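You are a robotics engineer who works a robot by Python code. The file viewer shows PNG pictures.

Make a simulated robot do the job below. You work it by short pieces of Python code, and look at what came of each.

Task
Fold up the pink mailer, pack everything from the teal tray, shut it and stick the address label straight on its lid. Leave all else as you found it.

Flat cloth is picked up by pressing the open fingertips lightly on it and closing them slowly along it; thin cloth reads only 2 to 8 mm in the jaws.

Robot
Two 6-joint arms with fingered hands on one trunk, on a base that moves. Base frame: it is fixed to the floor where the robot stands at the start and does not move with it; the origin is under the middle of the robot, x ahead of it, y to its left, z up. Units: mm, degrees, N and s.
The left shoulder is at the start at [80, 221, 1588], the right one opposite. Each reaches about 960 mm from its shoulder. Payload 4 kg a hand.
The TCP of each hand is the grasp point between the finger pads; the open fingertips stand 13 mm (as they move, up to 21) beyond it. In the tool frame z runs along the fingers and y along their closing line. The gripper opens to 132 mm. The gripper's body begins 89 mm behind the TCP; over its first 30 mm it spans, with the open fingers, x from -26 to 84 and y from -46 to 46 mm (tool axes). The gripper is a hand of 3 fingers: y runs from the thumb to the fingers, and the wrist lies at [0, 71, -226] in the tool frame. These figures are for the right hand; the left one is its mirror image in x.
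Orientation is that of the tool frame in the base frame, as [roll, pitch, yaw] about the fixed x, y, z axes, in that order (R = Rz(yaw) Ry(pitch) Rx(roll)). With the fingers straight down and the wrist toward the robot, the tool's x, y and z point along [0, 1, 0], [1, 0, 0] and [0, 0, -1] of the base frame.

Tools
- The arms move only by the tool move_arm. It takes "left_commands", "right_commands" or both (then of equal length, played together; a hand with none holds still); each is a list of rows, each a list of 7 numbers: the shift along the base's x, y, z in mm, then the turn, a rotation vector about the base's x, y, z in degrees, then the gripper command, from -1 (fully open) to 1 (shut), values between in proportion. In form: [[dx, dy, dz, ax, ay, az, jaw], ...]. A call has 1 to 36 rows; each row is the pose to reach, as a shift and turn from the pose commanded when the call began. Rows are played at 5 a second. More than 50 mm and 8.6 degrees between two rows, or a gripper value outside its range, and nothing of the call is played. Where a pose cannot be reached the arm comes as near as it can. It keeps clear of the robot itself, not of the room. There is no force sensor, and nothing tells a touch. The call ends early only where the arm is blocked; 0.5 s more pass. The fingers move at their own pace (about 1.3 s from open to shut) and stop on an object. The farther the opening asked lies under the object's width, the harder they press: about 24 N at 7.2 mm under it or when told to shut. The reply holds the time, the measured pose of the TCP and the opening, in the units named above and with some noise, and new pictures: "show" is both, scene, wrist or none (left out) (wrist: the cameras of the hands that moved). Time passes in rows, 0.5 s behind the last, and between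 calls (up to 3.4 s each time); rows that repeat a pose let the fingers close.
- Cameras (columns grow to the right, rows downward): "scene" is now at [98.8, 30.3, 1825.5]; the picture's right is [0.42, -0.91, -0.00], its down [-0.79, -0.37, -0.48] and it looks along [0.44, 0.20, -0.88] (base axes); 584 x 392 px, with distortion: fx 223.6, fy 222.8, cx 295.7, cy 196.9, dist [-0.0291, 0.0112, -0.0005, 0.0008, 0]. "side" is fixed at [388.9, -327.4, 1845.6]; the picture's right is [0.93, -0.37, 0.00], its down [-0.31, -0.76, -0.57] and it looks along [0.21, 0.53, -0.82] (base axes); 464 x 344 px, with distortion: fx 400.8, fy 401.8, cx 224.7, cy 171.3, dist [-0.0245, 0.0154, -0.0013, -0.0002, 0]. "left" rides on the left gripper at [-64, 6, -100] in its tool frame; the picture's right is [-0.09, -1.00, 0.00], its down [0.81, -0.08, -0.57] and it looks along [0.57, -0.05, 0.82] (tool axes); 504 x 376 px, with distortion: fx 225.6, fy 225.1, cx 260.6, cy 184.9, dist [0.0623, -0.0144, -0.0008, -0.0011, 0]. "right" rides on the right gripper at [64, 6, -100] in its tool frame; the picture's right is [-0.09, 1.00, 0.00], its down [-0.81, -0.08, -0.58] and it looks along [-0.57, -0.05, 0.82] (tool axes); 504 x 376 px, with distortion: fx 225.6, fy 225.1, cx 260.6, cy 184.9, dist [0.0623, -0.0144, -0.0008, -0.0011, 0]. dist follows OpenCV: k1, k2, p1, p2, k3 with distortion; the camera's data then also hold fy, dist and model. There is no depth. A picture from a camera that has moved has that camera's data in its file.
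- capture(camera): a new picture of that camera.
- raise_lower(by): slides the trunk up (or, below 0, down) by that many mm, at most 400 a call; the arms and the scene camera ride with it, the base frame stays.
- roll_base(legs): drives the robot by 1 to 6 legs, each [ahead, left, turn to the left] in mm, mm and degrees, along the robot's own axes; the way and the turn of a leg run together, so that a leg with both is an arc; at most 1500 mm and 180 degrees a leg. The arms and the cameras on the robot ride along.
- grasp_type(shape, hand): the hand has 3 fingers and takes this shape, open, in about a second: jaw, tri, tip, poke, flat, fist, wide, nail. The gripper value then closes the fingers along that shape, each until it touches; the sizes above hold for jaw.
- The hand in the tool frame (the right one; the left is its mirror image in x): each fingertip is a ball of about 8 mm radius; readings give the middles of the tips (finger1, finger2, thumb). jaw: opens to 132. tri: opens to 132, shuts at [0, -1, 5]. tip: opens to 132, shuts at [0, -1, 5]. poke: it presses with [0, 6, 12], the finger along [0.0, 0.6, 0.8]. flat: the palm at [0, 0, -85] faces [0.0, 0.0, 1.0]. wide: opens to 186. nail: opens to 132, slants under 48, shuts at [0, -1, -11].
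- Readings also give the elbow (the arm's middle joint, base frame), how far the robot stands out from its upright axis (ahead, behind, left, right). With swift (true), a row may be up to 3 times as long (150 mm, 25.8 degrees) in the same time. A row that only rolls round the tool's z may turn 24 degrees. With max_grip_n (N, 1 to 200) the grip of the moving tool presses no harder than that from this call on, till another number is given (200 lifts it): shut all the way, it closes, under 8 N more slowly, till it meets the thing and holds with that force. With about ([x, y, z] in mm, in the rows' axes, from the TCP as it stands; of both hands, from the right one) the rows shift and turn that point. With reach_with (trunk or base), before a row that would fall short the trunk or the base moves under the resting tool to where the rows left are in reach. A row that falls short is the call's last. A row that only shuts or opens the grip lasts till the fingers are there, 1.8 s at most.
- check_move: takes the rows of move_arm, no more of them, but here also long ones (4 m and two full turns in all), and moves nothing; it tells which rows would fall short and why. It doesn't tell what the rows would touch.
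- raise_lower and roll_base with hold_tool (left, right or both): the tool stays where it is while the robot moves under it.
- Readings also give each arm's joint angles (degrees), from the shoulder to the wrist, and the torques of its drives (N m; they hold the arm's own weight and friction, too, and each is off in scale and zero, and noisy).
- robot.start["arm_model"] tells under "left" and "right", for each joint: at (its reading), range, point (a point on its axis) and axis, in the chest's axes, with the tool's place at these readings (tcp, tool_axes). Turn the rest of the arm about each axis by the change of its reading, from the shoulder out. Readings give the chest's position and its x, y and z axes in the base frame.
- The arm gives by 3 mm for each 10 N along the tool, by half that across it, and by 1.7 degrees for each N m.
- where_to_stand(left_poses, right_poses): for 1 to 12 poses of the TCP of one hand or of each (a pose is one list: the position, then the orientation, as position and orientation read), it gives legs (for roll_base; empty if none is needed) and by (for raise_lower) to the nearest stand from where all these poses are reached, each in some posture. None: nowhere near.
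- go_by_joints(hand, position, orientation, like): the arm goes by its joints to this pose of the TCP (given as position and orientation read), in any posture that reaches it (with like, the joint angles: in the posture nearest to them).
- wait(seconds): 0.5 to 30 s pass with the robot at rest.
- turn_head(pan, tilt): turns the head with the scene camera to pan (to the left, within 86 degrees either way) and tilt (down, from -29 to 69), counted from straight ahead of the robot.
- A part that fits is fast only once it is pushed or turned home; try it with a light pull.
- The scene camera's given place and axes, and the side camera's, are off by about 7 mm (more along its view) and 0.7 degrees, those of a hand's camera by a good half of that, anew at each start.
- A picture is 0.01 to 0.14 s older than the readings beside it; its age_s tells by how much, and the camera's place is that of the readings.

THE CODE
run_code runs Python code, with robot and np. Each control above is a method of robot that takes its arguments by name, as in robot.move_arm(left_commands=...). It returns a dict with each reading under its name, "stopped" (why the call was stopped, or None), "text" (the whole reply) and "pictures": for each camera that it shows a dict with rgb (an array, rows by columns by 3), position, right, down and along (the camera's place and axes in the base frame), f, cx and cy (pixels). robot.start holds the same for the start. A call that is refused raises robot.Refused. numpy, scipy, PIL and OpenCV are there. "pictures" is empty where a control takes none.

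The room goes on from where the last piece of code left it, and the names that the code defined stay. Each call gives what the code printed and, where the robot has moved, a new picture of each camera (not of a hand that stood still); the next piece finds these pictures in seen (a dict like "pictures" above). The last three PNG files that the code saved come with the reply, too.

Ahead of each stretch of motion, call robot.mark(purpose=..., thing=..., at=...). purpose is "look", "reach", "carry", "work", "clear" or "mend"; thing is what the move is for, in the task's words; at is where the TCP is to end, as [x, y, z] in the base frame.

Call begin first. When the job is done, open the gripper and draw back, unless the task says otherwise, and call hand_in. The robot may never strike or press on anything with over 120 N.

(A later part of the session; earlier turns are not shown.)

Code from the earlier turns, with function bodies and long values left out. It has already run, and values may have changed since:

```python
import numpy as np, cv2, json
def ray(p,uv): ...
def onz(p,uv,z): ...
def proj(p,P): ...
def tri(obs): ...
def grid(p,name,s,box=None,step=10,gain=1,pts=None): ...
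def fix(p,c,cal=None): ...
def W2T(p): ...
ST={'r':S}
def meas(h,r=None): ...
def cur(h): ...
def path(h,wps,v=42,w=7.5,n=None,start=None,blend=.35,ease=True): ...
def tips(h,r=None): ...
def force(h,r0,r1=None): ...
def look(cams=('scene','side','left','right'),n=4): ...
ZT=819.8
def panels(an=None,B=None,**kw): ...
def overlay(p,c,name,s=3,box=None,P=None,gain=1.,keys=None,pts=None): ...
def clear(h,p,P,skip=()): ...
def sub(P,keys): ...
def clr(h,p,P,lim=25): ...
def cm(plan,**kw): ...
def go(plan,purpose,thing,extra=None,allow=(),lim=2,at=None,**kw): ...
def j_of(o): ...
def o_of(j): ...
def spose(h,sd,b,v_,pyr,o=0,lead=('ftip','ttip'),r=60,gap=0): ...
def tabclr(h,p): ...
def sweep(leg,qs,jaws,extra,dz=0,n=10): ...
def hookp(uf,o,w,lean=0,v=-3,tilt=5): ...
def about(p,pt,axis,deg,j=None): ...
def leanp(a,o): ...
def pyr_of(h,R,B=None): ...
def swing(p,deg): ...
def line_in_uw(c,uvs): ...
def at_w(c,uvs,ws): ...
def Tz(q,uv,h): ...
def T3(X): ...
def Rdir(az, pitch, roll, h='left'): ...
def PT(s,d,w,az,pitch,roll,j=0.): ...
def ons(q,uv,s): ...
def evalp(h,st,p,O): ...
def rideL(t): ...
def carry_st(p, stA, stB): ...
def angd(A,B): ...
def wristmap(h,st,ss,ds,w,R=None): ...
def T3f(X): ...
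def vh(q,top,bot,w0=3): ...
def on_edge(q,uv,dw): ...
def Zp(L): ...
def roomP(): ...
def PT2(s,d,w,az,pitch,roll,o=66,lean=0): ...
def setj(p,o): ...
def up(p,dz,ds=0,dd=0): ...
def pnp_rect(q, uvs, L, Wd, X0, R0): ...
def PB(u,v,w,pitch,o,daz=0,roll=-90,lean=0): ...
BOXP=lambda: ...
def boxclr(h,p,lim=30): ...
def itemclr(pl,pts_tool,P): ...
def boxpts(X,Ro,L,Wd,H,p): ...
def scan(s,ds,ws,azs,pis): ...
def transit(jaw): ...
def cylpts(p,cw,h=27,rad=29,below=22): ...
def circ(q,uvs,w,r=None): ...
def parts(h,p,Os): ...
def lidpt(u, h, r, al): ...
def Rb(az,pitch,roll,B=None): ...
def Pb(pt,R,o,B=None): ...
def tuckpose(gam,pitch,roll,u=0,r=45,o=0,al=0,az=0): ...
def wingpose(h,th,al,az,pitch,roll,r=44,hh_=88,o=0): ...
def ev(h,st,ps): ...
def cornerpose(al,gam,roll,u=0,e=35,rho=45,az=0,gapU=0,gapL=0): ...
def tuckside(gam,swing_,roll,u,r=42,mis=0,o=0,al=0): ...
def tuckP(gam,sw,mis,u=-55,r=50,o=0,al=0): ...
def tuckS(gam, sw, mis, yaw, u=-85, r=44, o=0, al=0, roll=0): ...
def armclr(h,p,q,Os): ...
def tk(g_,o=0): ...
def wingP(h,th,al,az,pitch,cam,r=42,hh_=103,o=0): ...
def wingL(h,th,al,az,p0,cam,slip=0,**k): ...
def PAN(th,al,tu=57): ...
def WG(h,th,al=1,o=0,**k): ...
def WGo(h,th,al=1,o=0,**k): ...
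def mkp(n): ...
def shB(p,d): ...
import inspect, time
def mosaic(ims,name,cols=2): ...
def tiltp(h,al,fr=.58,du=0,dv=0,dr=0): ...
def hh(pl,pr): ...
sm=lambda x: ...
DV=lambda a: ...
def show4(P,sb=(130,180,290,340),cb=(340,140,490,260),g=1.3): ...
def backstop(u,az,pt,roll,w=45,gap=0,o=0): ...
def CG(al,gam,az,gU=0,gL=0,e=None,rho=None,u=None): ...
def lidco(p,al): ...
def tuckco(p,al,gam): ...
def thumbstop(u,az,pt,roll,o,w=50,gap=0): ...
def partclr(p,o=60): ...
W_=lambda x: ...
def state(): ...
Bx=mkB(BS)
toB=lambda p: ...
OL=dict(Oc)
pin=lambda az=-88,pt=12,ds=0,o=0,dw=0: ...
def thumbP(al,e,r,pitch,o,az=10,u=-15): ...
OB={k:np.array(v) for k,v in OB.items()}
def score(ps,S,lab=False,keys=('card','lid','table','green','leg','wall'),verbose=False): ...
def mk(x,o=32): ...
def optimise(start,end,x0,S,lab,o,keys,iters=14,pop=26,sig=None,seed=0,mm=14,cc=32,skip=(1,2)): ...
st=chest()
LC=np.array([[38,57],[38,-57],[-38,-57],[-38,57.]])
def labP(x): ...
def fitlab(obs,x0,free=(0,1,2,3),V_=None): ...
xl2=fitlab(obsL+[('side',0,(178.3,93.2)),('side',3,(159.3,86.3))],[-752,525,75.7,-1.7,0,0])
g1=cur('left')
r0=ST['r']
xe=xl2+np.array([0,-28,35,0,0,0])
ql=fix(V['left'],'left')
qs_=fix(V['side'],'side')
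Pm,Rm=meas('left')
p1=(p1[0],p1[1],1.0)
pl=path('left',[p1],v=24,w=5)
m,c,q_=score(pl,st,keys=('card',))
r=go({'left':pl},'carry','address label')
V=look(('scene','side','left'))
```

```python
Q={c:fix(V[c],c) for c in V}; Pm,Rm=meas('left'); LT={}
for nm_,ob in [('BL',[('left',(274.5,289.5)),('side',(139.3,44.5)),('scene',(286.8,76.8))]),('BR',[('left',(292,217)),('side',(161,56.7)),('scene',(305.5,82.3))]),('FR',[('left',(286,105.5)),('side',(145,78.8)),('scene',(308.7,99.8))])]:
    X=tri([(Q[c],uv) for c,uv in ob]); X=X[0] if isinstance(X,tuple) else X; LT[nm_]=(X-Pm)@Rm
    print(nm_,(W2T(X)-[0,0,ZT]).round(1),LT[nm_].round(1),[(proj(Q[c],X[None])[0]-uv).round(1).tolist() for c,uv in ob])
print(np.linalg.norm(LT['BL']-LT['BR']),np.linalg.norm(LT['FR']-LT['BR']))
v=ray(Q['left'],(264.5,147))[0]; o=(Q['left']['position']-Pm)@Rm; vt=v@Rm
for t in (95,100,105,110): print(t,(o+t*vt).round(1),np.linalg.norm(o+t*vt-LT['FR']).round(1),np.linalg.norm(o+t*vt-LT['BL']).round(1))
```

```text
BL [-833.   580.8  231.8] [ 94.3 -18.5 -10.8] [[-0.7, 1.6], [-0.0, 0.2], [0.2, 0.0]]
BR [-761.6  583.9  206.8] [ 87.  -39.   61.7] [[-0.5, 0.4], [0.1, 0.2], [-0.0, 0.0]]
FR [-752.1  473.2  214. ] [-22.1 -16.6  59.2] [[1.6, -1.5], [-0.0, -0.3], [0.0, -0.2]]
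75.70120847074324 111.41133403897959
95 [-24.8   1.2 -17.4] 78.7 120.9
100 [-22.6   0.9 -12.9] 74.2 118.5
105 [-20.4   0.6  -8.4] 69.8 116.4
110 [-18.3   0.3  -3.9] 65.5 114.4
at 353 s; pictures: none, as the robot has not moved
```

```python
obs=[('side','lid',0,(195.5,212)),('side','lid',1,(267.5,252.7)),('side','lid',2,(237.8,303.5)),('side','lid',3,(162.3,257))]
WL=75.0   # lid top at the middle
def placeP(LT,pitch,roll,hover,du=0,dv=0):
    az=-90.
    for _ in range(4):
        R=Rb(az,pitch,roll); e=Bx.R.T@R@(LT['BR']-LT['FR']); az+=np.degrees(np.arctan2(e[0],e[1]))
    R=Rb(az,pitch,roll); mid=(LT['BR']+LT['FR'])/2; low=min((R@LT['BR'])[2],(R@LT['FR'])[2])-(R@mid)[2]
    return (Bx.p([38+du,dv,WL+hover-low])-R@mid,R,1.0),az
for pt,ro in [(25,10),(30,10),(30,14),(35,10)]:
    p,az=placeP(LT,pt,ro,0); print(pt,ro,round(az,1),toB(p[0]).round(0),{k:toB(p[0]+p[1]@v).round(0).tolist() for k,v in LT.items()},ev('left',st,[p]),clr('left',p,sub(panels(),['lid','tL']),60))
PL,az=placeP(LT,30,12,0); PLlow=shB(PL,[-10,0,-14])
for az_,pt,ro in [(85,78,0),(85,70,0),(70,78,-15),(85,85,0),(60,80,-45),(85,60,0)]:
    p=Pb([30,18,WL+9],Rb(az_,pt,ro),0); print((az_,pt,ro),evalp('right',st,p,OL),hh(PLlow,p)[:4],ev('right',st,[p])[1].tolist())
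```

```text
25 10 -89.5 [ -7. -37. 122.] {'BL': [-19.0, 59.0, 125.0], 'BR': [38.0, 56.0, 75.0], 'FR': [38.0, -56.0, 79.0]} ([26], array([[-37,  20,  93,   9, -89, -41]])) {'lid': 16, 'tL': 38}
30 10 -89.7 [ -3. -37. 126.] {'BL': [-14.0, 59.0, 130.0], 'BR': [38.0, 56.0, 75.0], 'FR': [38.0, -56.0, 79.0]} ([20], array([[-38,  23,  91,   6, -94, -40]])) {'lid': 23, 'tL': 47}
30 14 -87.7 [ -3. -40. 123.] {'BL': [-14.0, 56.0, 133.0], 'BR': [38.0, 56.0, 78.0], 'FR': [38.0, -56.0, 75.0]} ([22], array([[-39,  22,  93,   3, -92, -40]])) {'lid': 21, 'tL': 45}
35 10 -89.9 [  1. -37. 129.] {'BL': [-9.0, 59.0, 134.0], 'BR': [38.0, 56.0, 75.0], 'FR': [38.0, -56.0, 79.0]} ([15], array([[-39,  27,  89,   3, -99, -40]])) {'lid': 29, 'tL': 57}
(85, 78, 0) (7, 74, 'table/ttip') (20, 'ftip', np.float64(8.0), 'flink') [[2, 26, 91, -29, -108, -115]]
(85, 70, 0) (5, 73, 'table/ttip') (20, 'ftip', np.float64(8.0), 'flink') [[5, 28, 89, -21, -109, -115]]
(70, 78, -15) (8, 74, 'table/ttip') (18, 'ftip', np.float64(8.0), 'flink') [[2, 24, 94, -28, -106, -114]]
(85, 85, 0) (8, 75, 'table/ttip') (12, 'wrist', np.float64(62.0), 'arm') [[-1, 25, 92, -36, -106, -114]]
(60, 80, -45) (20, 74, 'table/ttip') (5, 'flink', np.float64(8.5), 'flink') [[2, 20, 100, -24, -95, -129]]
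(85, 60, 0) (4, 71, 'table/ttip') (23, 'ftip', np.float64(8.0), 'flink') [[10, 29, 86, -10, -111, -115]]
at 353 s; pictures: none, as the robot has not moved
```

```python
LT['FL']=np.array([-20,0.5,-13.])
LABT=np.array([LT['BL'],LT['BR'],LT['FR'],LT['FL'],(LT['BL']+LT['BR'])/2,(LT['FR']+LT['BR'])/2,(LT['BL']+LT['FL'])/2,LT['BR']+[-5,-15,-3]])
hov,az=placeP(LT,28,12,24); print(az,toB(hov[0]))
OB['lid']=np.array(panels()['lid'])
t0=time.time(); s0=cur('left')
x0=np.array([-740,470,375,-86,2,22, -610,335,400,-90,0,32, -490,170,280,-98,8,22],float)
mk0=mk
def mk(x,o=32): return [(lambda p:(p[0],p[1],1.0 if o==0 else p[2]))(PT2(*x[6*i:6*i+6],o)) for i in range(len(x)//6)]
b2=optimise(s0,hov,x0,st,True,0,('card','lid'),iters=12,pop=22,mm=13,cc=38,skip=(0,2),sig=np.tile([28,25,18,8,7,8.],3))
print(b2[0],b2[1].round().reshape(-1,6),time.time()-t0); XB=b2[1].copy()
pl=path('left',[p+(.45,) for p in mk(XB,0)]+[hov],v=36,w=6)
m,c,q_=score(pl,st,True,('card','lid','wall'),verbose=True); print([hh(p,cur('right'))[0] for p in pl][-4:]); print(cm({'left':pl}).split('\n')[0])
```

```text
-88.68289974720531 [ -4.9 -38.6 145.7]
(np.float64(18.25424285109416), np.float64(16.233140987403576), np.float64(15.693404960233181), np.float64(39.97828369281974)) [[-758.  453.  334.  -74.    8.   16.]
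 [-581.  321.  382.  -86.    3.   38.]
 [-499.  181.  300. -105.    2.   16.]] 41.547826051712036
[-803.  478.  252.] 19 [28, 38, 72, 46, -96, -79] 44 card/arm
[-788.  468.  282.] 17 [26, 37, 82, 43, -98, -73] 41 card/cam
[-770.  456.  310.] 15 [23, 35, 90, 40, -99, -68] 42 card/cam
[-746.  439.  330.] 15 [21, 34, 96, 38, -99, -65] 46 card/cam
[-720.  420.  343.] 16 [18, 33, 101, 36, -99, -64] 51 card/cam
[-692.  399.  353.] 17 [15, 31, 105, 35, -97, -65] 56 card/cam
[-665.  379.  361.] 19 [11, 30, 108, 33, -96, -65] 63 card/cam
[-637.  357.  366.] 20 [8, 29, 110, 32, -94, -66] 66 card/palm
[-611.  334.  368.] 21 [5, 28, 111, 31, -93, -66] 62 card/tlink
[-586.  309.  366.] 22 [1, 27, 112, 31, -93, -66] 54 card/tlink
[-565.  282.  357.] 21 [-1, 26, 113, 32, -93, -66] 47 card/tlink
[-547.  255.  343.] 20 [-4, 25, 112, 34, -94, -65] 49 card/tlink
[-530.  228.  327.] 20 [-6, 23, 111, 36, -95, -64] 49 card/label
[-513.  204.  308.] 19 [-9, 22, 111, 36, -95, -62] 54 card/label
[-494.  182.  288.] 19 [-12, 21, 110, 34, -95, -60] 53 card/label
[-475.  162.  266.] 20 [-16, 20, 109, 31, -95, -58] 65 card/label
[-455.  143.  243.] 20 [-20, 19, 108, 26, -95, -55] 78 card/label
[-435.  126.  219.] 20 [-25, 19, 106, 21, -94, -52] 91 card/label
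[-415.  110.  195.] 20 [-29, 20, 103, 16, -94, -48] 65 lid/label
[-395.   93.  172.] 20 [-33, 21, 100, 11, -94, -44] 37 lid/label
[-380.   81.  154.] 20 [-37, 22, 97, 7, -94, -41] 17 lid/label
[-372.   75.  145.] 20 [-38, 23, 95, 6, -94, -40] 7 lid/label
[197, 170, 152, 144]
every row is in reach
at 353 s; pictures: scene, side
```

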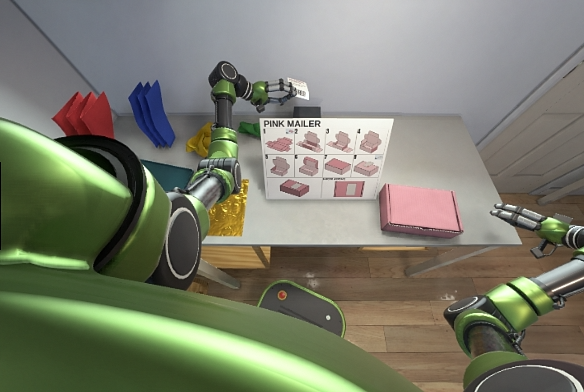

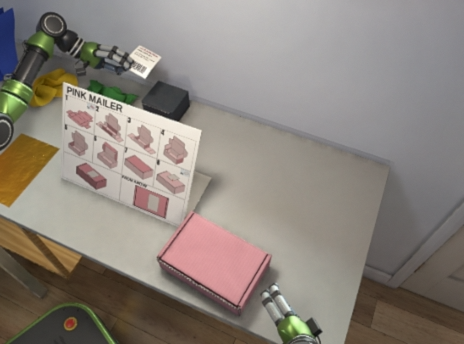

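```python
hov,az=placeP(LT,28,12,30)
pl=path('left',[p+(.45,) for p in mk(XB,0)]+[hov],v=36,w=6)
r=go({'left':pl},'carry','address label')
print(r['left_fingertips'])
V=look(); Pm,Rm=meas('left')
P={'lab':np.array([Pm+Rm@LT[k] for k in ['BR','FR','FL','BL']]),'lid':panels()['lid'],'goal':np.array([Bx.p([u,v,WL]) for u,v in LC])}
a=overlay(V['side'],'side',None,s=7,box=(145,195,285,320),P=P); b=overlay(V['scene'],'scene',None,s=8,box=(370,165,480,245),P=P)
mosaic([a,b],'m1.png')
overlay(V['left'],'left','a.png',s=2,P=P,gain=1.1); overlay(V['right'],'right','b.png',s=4,box=(190,0,420,150),P=P,gain=1.1);
```

```text
left 22 rows, margin [ 69.  86.  34. 118.  15.  93.] end [-38.  23.  95.   6. -95. -40.] | 
   hand-hand 144@21
left T [-371.2   75.6  971.7] err [ 1.4 -0.4  0.2] rot 0.3 open 0.1 q [-38.  23.  96.   6. -96. -40.]
[[-11.6, 5.2, 5.0], [11.9, 6.1, 5.2], [0.0, -6.6, 2.8]]
at 358 s; pictures: scene, left, side, m1.png, a.png, b.png
```

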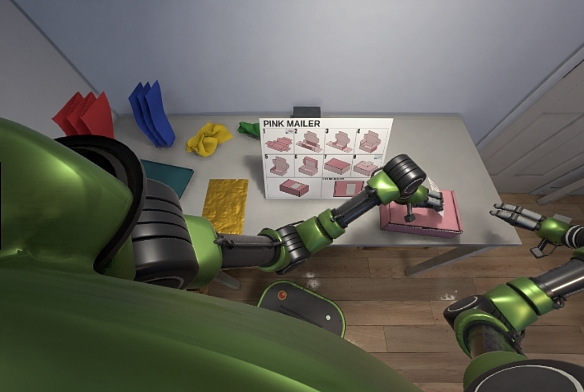

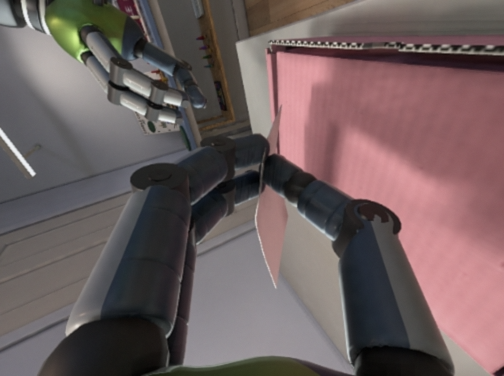

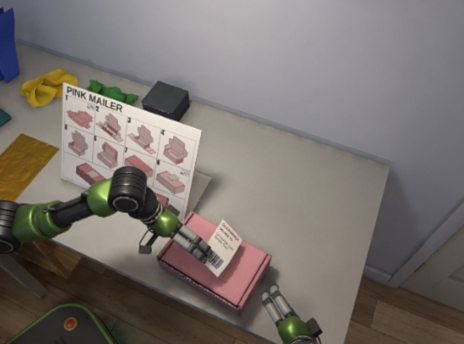

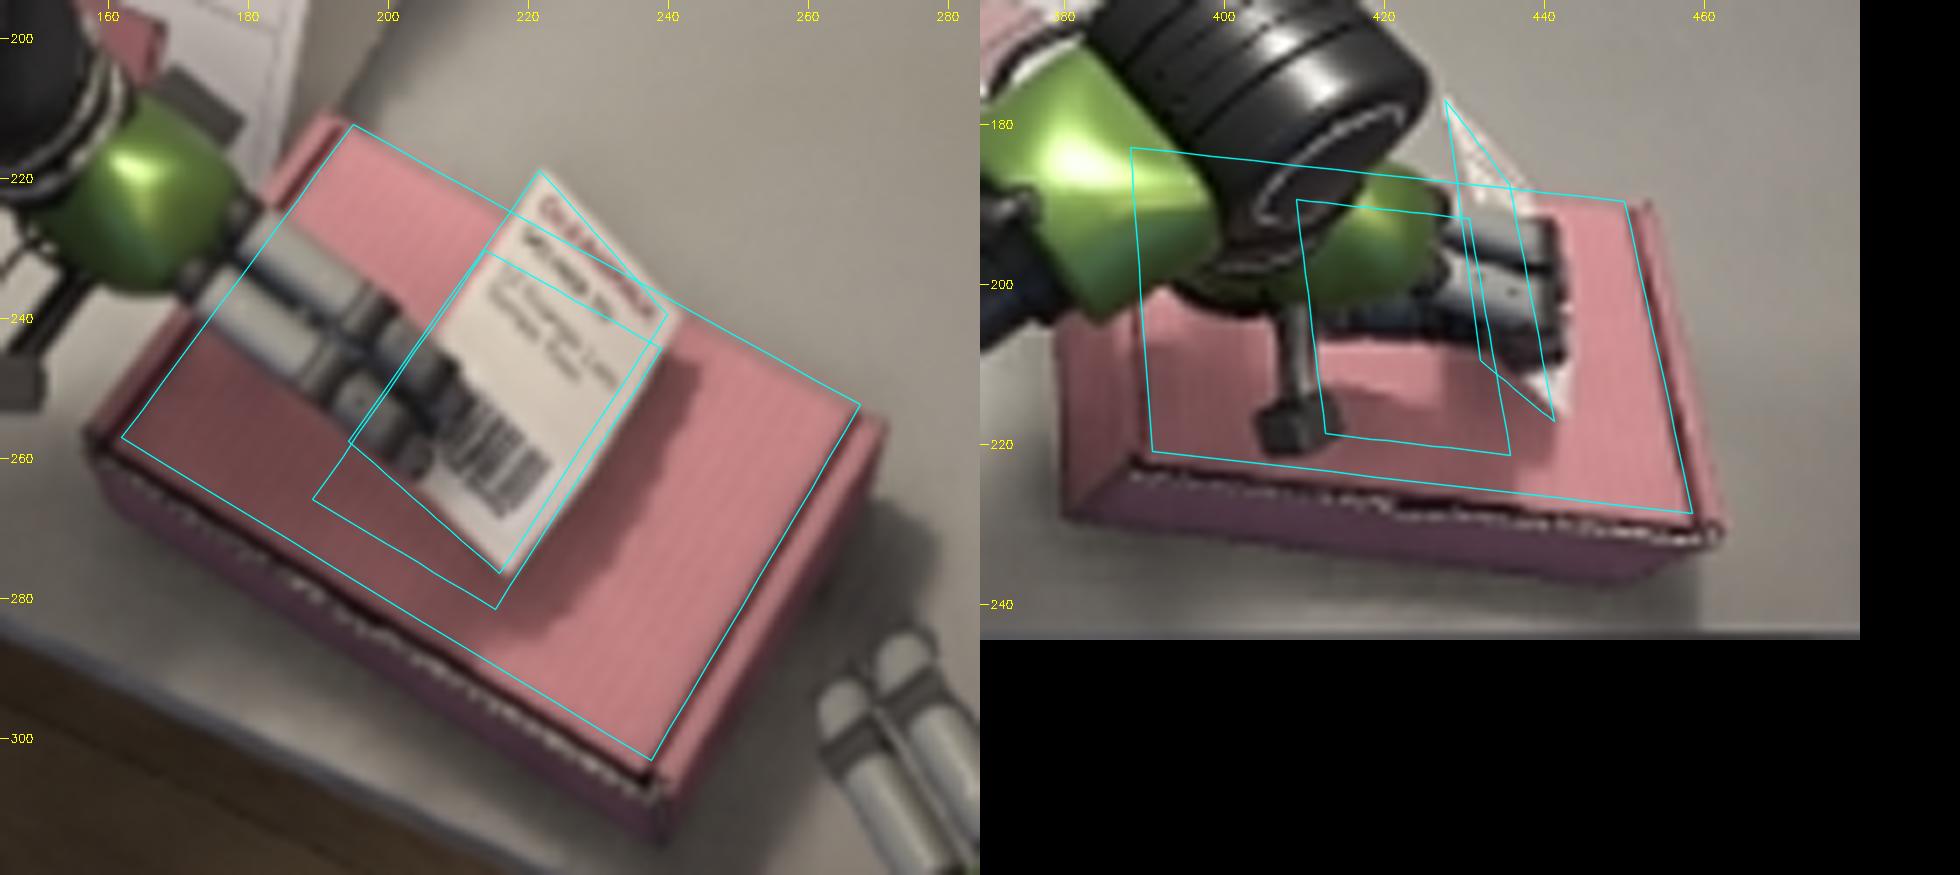

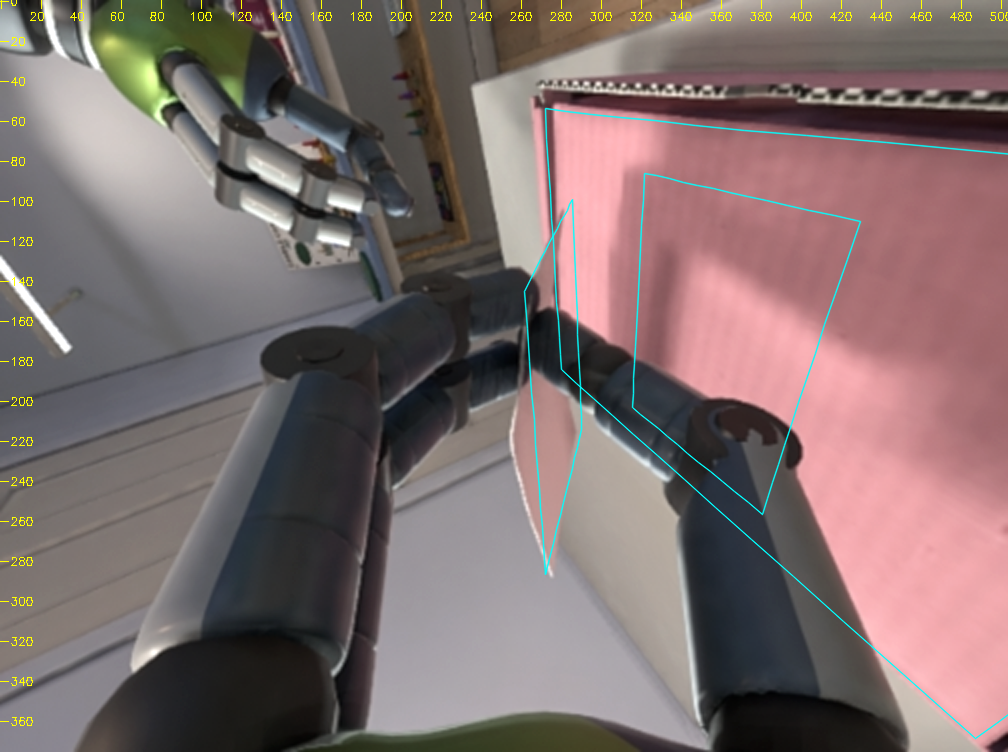

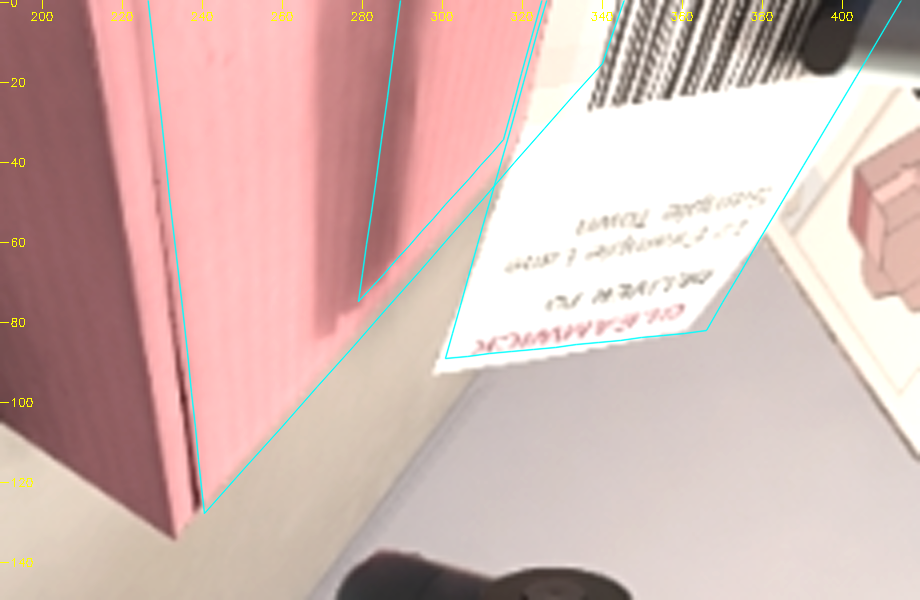

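```python
grid(V['side'],'g1.png',9,(150,200,280,320),10,1.15)
grid(V['left'],'g2.png',5,(230,20,400,300),10,1.3)
grid(V['scene'],'g3.png',12,(410,170,470,240),5,1.0)
```

```text
at 358 s; pictures: g1.png, g2.png, g3.png
```

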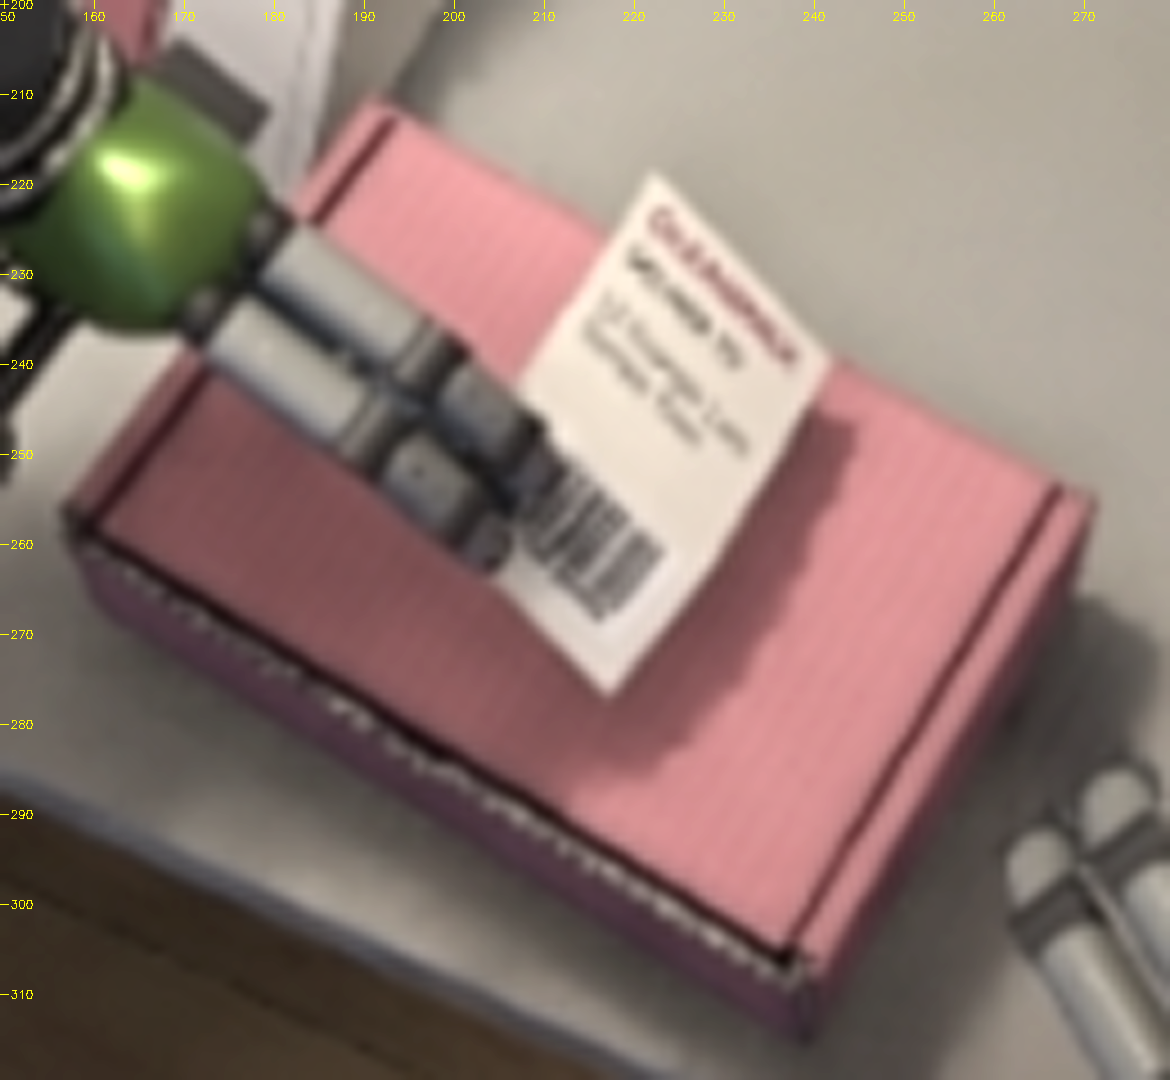

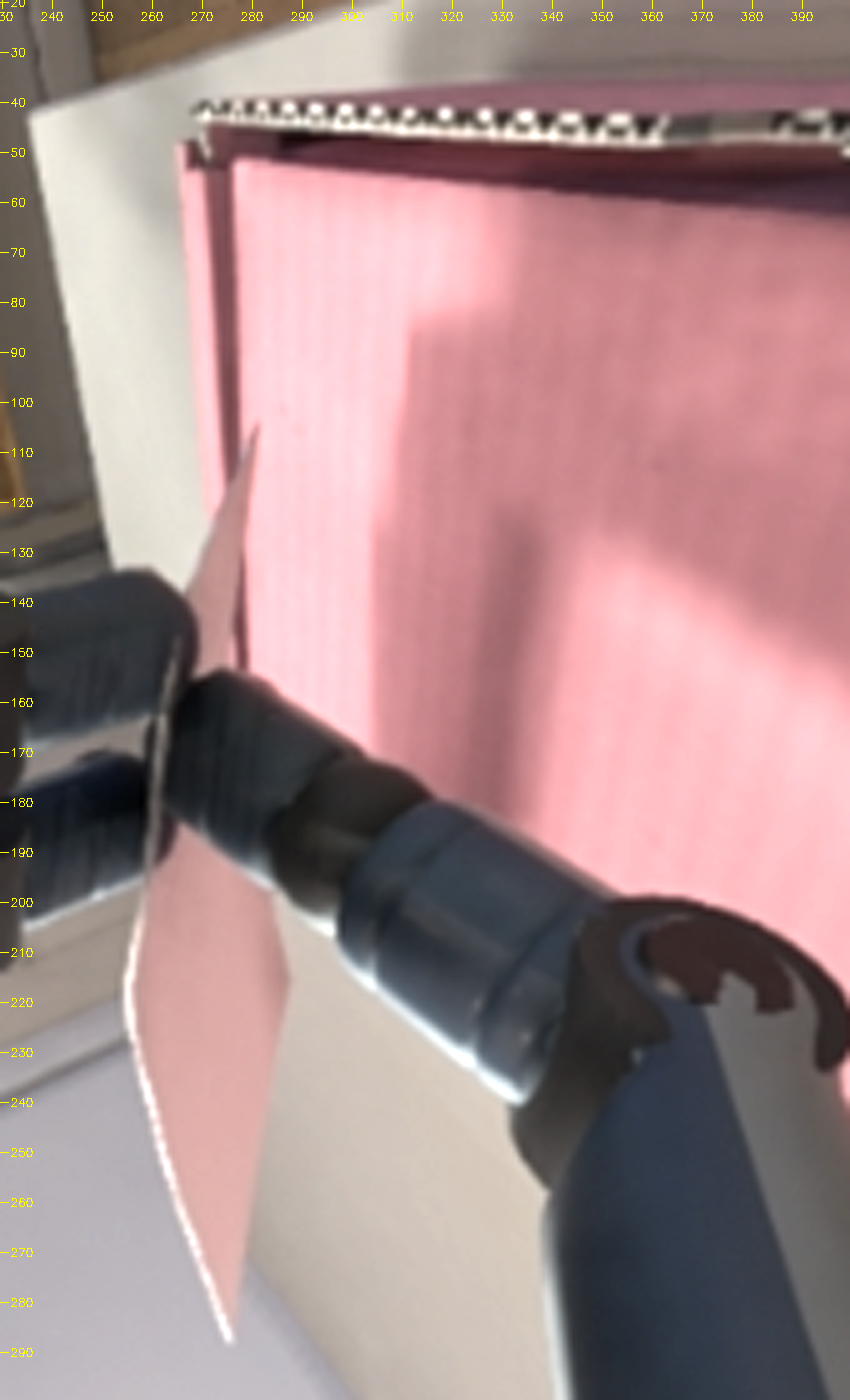

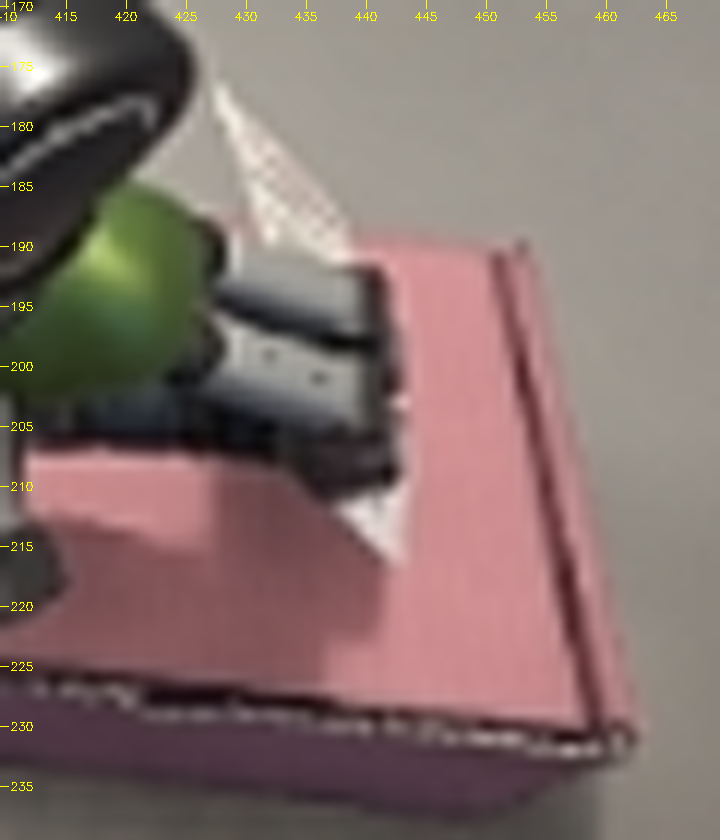

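```python
Q={c:fix(V[c],c) for c in V}
def T_(ob):
    X=tri([(Q[c],uv) for c,uv in ob]); X=X[0] if isinstance(X,tuple) else X
    return X,[(proj(Q[c],X[None])[0]-uv).round(1).tolist() for c,uv in ob]
lidc={}
for nm_,ob in [('lidFR',[('side',(236.7,304.8)),('left',(276,51)),('scene',(458.3,229.5))]),('lidBR',[('side',(266.3,252.3)),('scene',(450.3,190)),('right',(240,128))])]:
    X,e=T_(ob); lidc[nm_]=X; print(nm_,toB(X).round(1),e)
side=np.array([toB(p) for p in onz(Q['side'],[(194.5,212),(266.3,252.3)],ZT+76)]+[toB(p) for p in onz(Q['side'],[(236.7,304.8),(160.3,257.7)],ZT+73.5)]); print(side.round(1))
print('side: box angle from back/front/right/left edges',[round(np.degrees(np.arctan2(*(side[j]-side[i])[[1,0]])),2) for i,j in [(0,1),(3,2)]],[round(-np.degrees(np.arctan2(*(side[j]-side[i])[[0,1]])),2) for i,j in [(2,1),(3,0)]])
LT2={}
for nm_,ob in [('BL',[('left',(275.5,288)),('side',(222,218.3)),('scene',(427.5,176.2)),('right',(363,81))]),('BR',[('left',(287.5,216)),('side',(242,239.6)),('right',(297.5,93))]),('FR',[('left',(281.3,104)),('side',(217.2,277.3)),('scene',(443,217))])]:
    X,e=T_(ob); LT2[nm_]=(X-Pm)@Rm; print(nm_,toB(X).round(1),LT2[nm_].round(1),e)
for c,uvs in [('side',[(242,239.6),(217.2,277.3)])]:
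    for h1,h2 in [(108,106),(110,108),(106,108)]:
        a,b=toB(onz(Q[c],[uvs[0]],ZT+h1)[0]),toB(onz(Q[c],[uvs[1]],ZT+h2)[0]); print(a.round(1),b.round(1),-np.degrees(np.arctan2(a[0]-b[0],a[1]-b[1])).round(2))
```

```text
lidFR [110.  -75.4  69.4] [[0.3, -0.4], [-0.6, -0.7], [-0.3, 0.2]]
lidBR [109.6  74.4  74.7] [[0.7, 0.3], [-0.2, -0.1], [1.0, -1.0]]
[[-111.    75.2   76. ]
 [ 107.7   73.6   76. ]
 [ 110.3  -77.7   73.5]
 [-112.2  -76.8   73.5]]
side: box angle from back/front/right/left edges [np.float64(-0.42), np.float64(-0.23)] [np.float64(0.99), np.float64(-0.46)]
BL [-15.2  61.1 156.4] [ 96.7 -21.3 -10.2] [[0.2, -0.2], [0.0, -0.1], [-0.4, 0.5], [0.4, 1.8]]
BR [ 43.4  60.3 105.4] [ 90.9 -38.   65.5] [[0.9, -1.7], [-0.0, -0.4], [0.7, 0.8]]
FR [ 43.  -53.5 107. ] [-20.3 -13.8  62. ] [[-0.1, -3.5], [0.4, -0.7], [-0.2, -0.2]]
[ 44.5  58.2 108. ] [ 42.8 -55.  106. ] -0.87
[ 45.   57.3 110. ] [ 43.2 -55.6 108. ] -0.87
[ 44.1  59.  106. ] [ 43.2 -55.6 108. ] -0.45
at 358 s; pictures: none, as the robot has not moved
```

```python
Lc=cur('left'); mid=Pm+Rm@((LT2['BR']+LT2['FR'])/2)
base=about(about(Lc,mid,Bx.R[:,0],2.3),mid,np.array([0,0,1.]),0.3)
touch=shB(base,[-4.5,-4,-32.5]); low=shB(touch,[-6.5,0,-9])
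pl=path('left',[shB(base,[-4.5,-4,-17])],v=9,w=2,n=3)+[shB(touch,[0,0,9]),shB(touch,[0,0,4]),touch,shB(touch,[-2.5,0,-3.5]),shB(touch,[-5,0,-7]),low]
lidP={'lid':np.array([Bx.p(p) for p in [(-110,75,74),(110,75,74),(110,-75,70),(-110,-75,70)]]),'tL':panels()['tL']}
print(toB(low[0]).round(1),clr('left',low,lidP,60),ev('left',st,[low]))
def pinR(u,v,w,az=80,pt=84,ro=-5,o=0):
    R=Rb(az,pt,ro); return (Bx.p([u,v,w])-R@np.array([0,8+o/2,5.]),R,j_of(o))
for a in [(80,84,-5),(75,84,-10),(80,80,-5),(70,84,-15)]:
    p=pinR(31,16,74+8,*a); print(a,evalp('right',st,p,OL),hh(low,p),[toB(p[0]+p[1]@np.array(t)).round(0).tolist() for t in [(12,8,5),(-12,8,5),(0,-9,4)]])
hovR=pinR(42,16,74+8+24)
pr=path('right',[hovR],v=30,w=7.5); print(len(pr),len(pl),ev('right',st,pr)[0],[hh(pl[min(i,len(pl)-1)],p)[0] for i,p in enumerate(pr)],[round(min(clear('right',p,sub(panels(),['lid','tR'])).values())) for p in pr])
```

```text
[-15.7 -44.6 108.5] {'lid': 7, 'tL': 25} ([26], array([[-39,  18,  95,   4, -89, -41]]))
(80, 84, -5) (9, 72, 'table/ttip') (25, 'ftip', np.float64(8.0), 'flink', np.float64(9.5), array([ -7., -35., 116.]), array([  4.,   6., 120.])) [[30.0, 4.0, 82.0], [32.0, 28.0, 82.0], [48.0, 15.0, 81.0]]
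(75, 84, -10) (9, 72, 'table/ttip') (24, 'ftip', np.float64(8.0), 'flink', np.float64(9.5), array([ -7., -35., 116.]), array([  4.,   6., 120.])) [[30.0, 4.0, 82.0], [32.0, 28.0, 82.0], [48.0, 15.0, 81.0]]
(80, 80, -5) (8, 71, 'table/ttip') (25, 'ftip', np.float64(8.0), 'flink', np.float64(9.5), array([ -7., -35., 116.]), array([  6.,   6., 121.])) [[30.0, 4.0, 82.0], [32.0, 28.0, 82.0], [48.0, 15.0, 80.0]]
(70, 84, -15) (10, 72, 'table/ttip') (24, 'ftip', np.float64(8.0), 'flink', np.float64(9.5), array([ -7., -35., 116.]), array([  4.,   5., 120.])) [[30.0, 4.0, 82.0], [32.0, 28.0, 82.0], [48.0, 15.0, 81.0]]
10 9 [14, 13, 12, 10, 9, 8, 8, 7, 7, 7] [137, 122, 107, 91, 75, 60, 49, 39, 35, 33] [75, 63, 51, 41, 34, 31, 29, 25, 22, 21]
at 358 s; pictures: none, as the robot has not moved
```

```python
RA=(74,84,-5)
hovR=pinR(43,16,74+8+24,*RA)
pr=path('right',[hovR],v=30,w=7.5); pl=[Lc]*0+pl
print(ev('right',st,pr)[0])
r=go({'left':pl,'right':pr},'carry','address label')
V=look(); Pm,Rm=meas('left')
GOAL=np.array([Bx.p([u-0.5,v-0.8,73.3+v*0.03]) for u,v in LC]); P={'goal':GOAL}
a=overlay(V['side'],'side',None,s=7,box=(145,195,285,320),P=P); b=overlay(V['scene'],'scene',None,s=8,box=(370,165,480,245),P=P)
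mosaic([a,b],'m1.png')
overlay(V['left'],'left','a.png',s=2,P=P,gain=1.3); overlay(V['right'],'right','b.png',s=2,P=P,gain=1.0);
```

```text
[14, 13, 11, 10, 8, 7, 6, 5, 4, 4]
left 10 rows, margin [ 68.  84.  51. 159.  21. 132.] end [-39.  18.  95.   4. -89. -40.] | 
right 10 rows, margin [ 69.  91.  48. 128.   4.  58.] end [   1.   27.   93.  -36. -111. -113.] | 
   hand-hand 34@9
left T [-383.5   70.7  929.6] err [0.6 0.  1.3] rot 0.2 open 0.1 q [-39.  18.  95.   4. -89. -40.]
right T [-309.5  121.3  932.1] err [1.1 0.4 2.2] rot 0.1 open 0.0 q [   2.   27.   94.  -37. -111. -114.]
at 360 s; pictures: scene, right, left, side, m1.png, a.png, b.png
```

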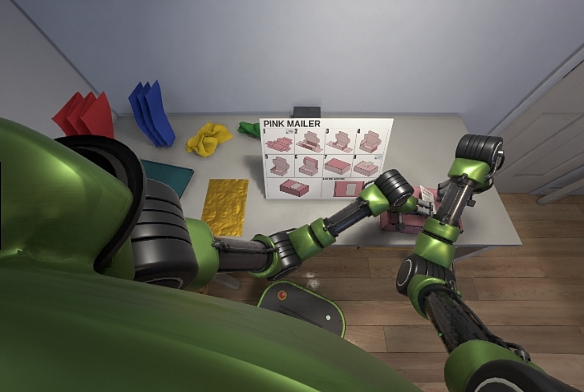

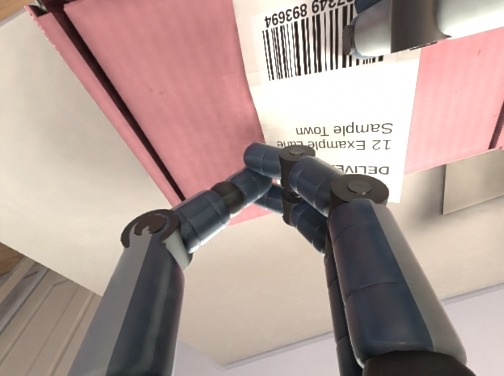

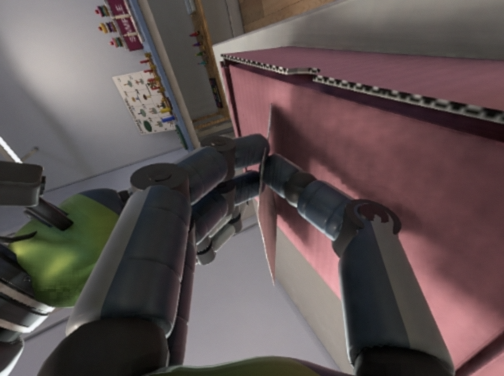

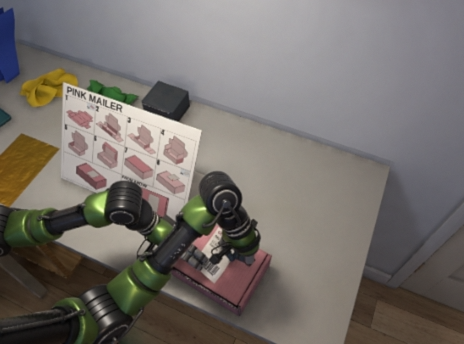

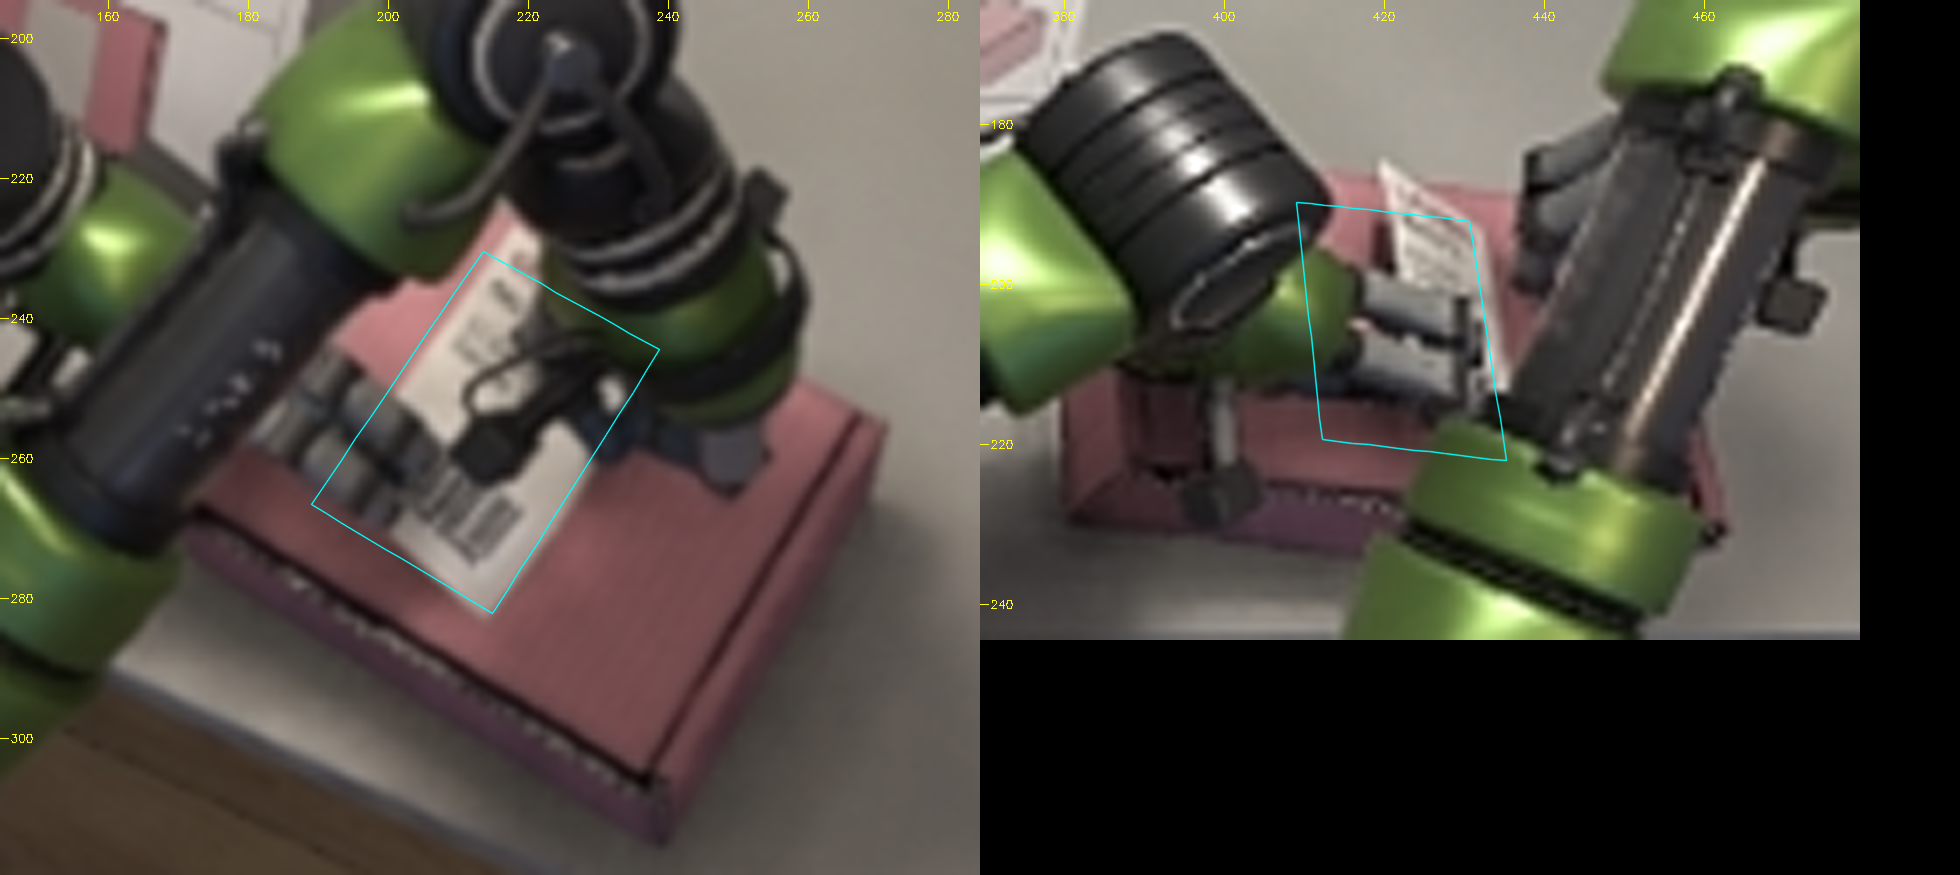

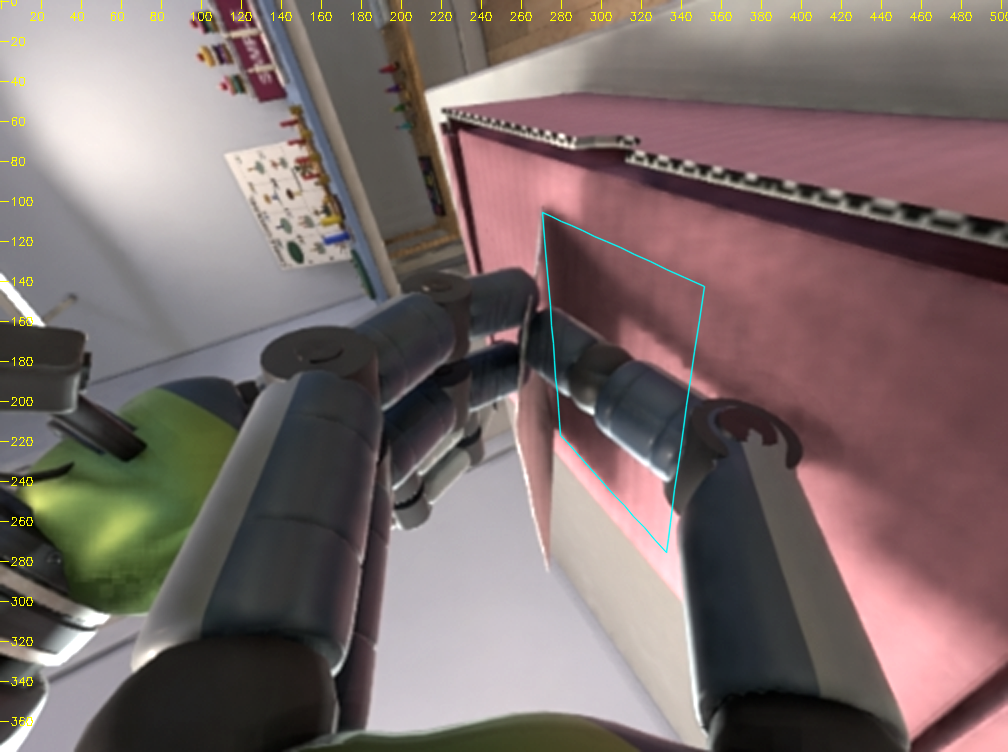

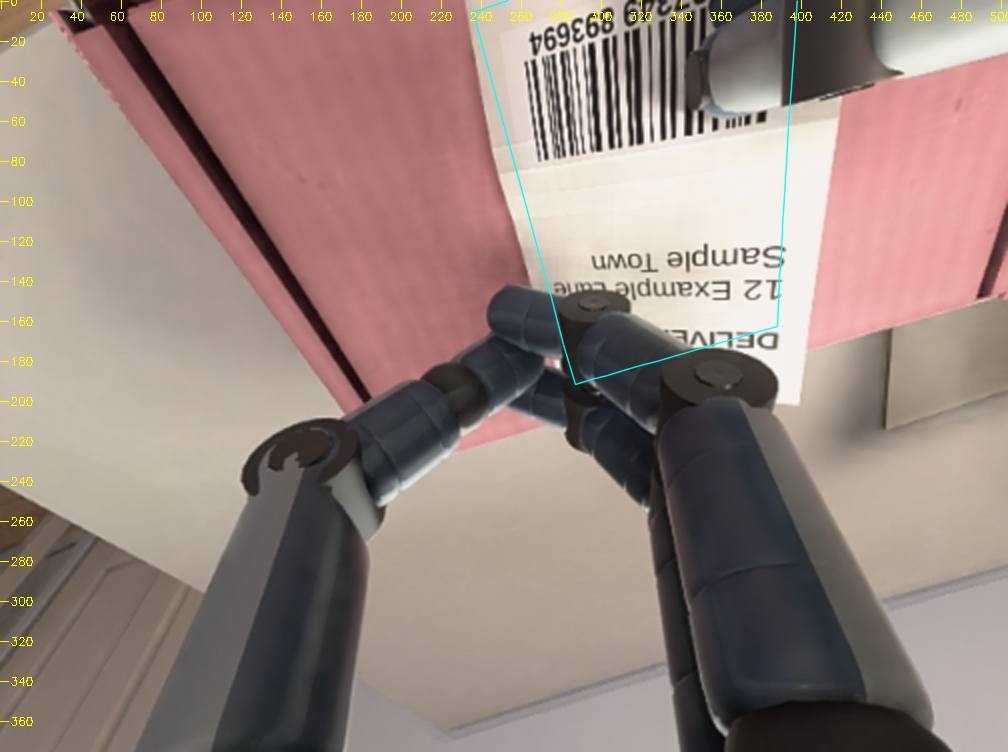

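```python
Q={c:fix(V[c],c) for c in V}
def edgepts(c,rowsy,x0f,half=9,ch=lambda im: im[...,1].astype(float)):
    im=ch(V[c]['rgb']); out=[]
    for y in rowsy:
        x0=int(round(x0f(y))); seg=im[y,x0-half:x0+half+1]; g=np.abs(np.diff(seg)); i=g.argmax(); w_=g[max(0,i-1):i+2]; xs=np.arange(len(g))[max(0,i-1):i+2]+.5
        out.append((x0-half+(w_@xs)/w_.sum(),y))
    return out
e=edgepts('right',[2,20,40,60,80,100,120,135],lambda y:233+y*.215)
print('R cam',[toB(p).round(1)[:2].tolist() for p in onz(Q['right'],e,ZT+73.5)])
e=edgepts('right',[30,70,110,150,190],lambda y:57+(y-12)*.68+6,half=10); print('R cam lid right edge',[toB(p).round(1)[:2].tolist() for p in onz(Q['right'],e,ZT+73.5)])
e=edgepts('side',[280,276,272,268,264],lambda y:215+(282-y)*.72,half=4); print('side',[toB(p).round(1)[:2].tolist() for p in onz(Q['side'],e,ZT+73)])
print('scene',[toB(p).round(1)[:2].tolist() for p in onz(Q['scene'],[(432.5,193.3)],ZT+75)],'L',[toB(p).round(1)[:2].tolist() for p in onz(Q['left'],[(270.5,105),(276.5,217)],ZT+73.5)])
print(ST['r']['right_fingertips'],toB(tips('right')).round(1).tolist(),toB(tips('left')).round(1).tolist())
grid(V['left'],'g2.png',5,(230,90,340,300),10,2.0)
```

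```text
R cam [[38.8, -59.5], [39.7, -53.1], [40.6, -45.3], [41.6, -36.6], [42.6, -27.0], [42.6, -16.0], [42.5, -3.7], [42.5, 6.6]]
R cam lid right edge [[110.0, -68.0], [110.0, -51.4], [110.2, -30.9], [110.5, -5.2], [110.9, 28.1]]
side [[37.9, -51.8], [39.0, -39.3], [39.8, -27.0], [40.5, -14.5], [39.9, -2.7]]
scene [[43.3, 52.2]] L [[34.3, -59.6], [48.2, 66.0]]
[[12.2, 1.9, 2.7], [-12.1, 2.6, 2.7], [0.9, -0.9, 0.4]] [[47.2, 3.9, 109.7], [51.1, 27.9, 110.0], [52.3, 14.4, 111.8]] [[-9.3, -56.3, 109.3], [-7.1, -33.6, 115.2], [-16.0, -42.4, 102.8]]
at 360 s; pictures: g2.png
```

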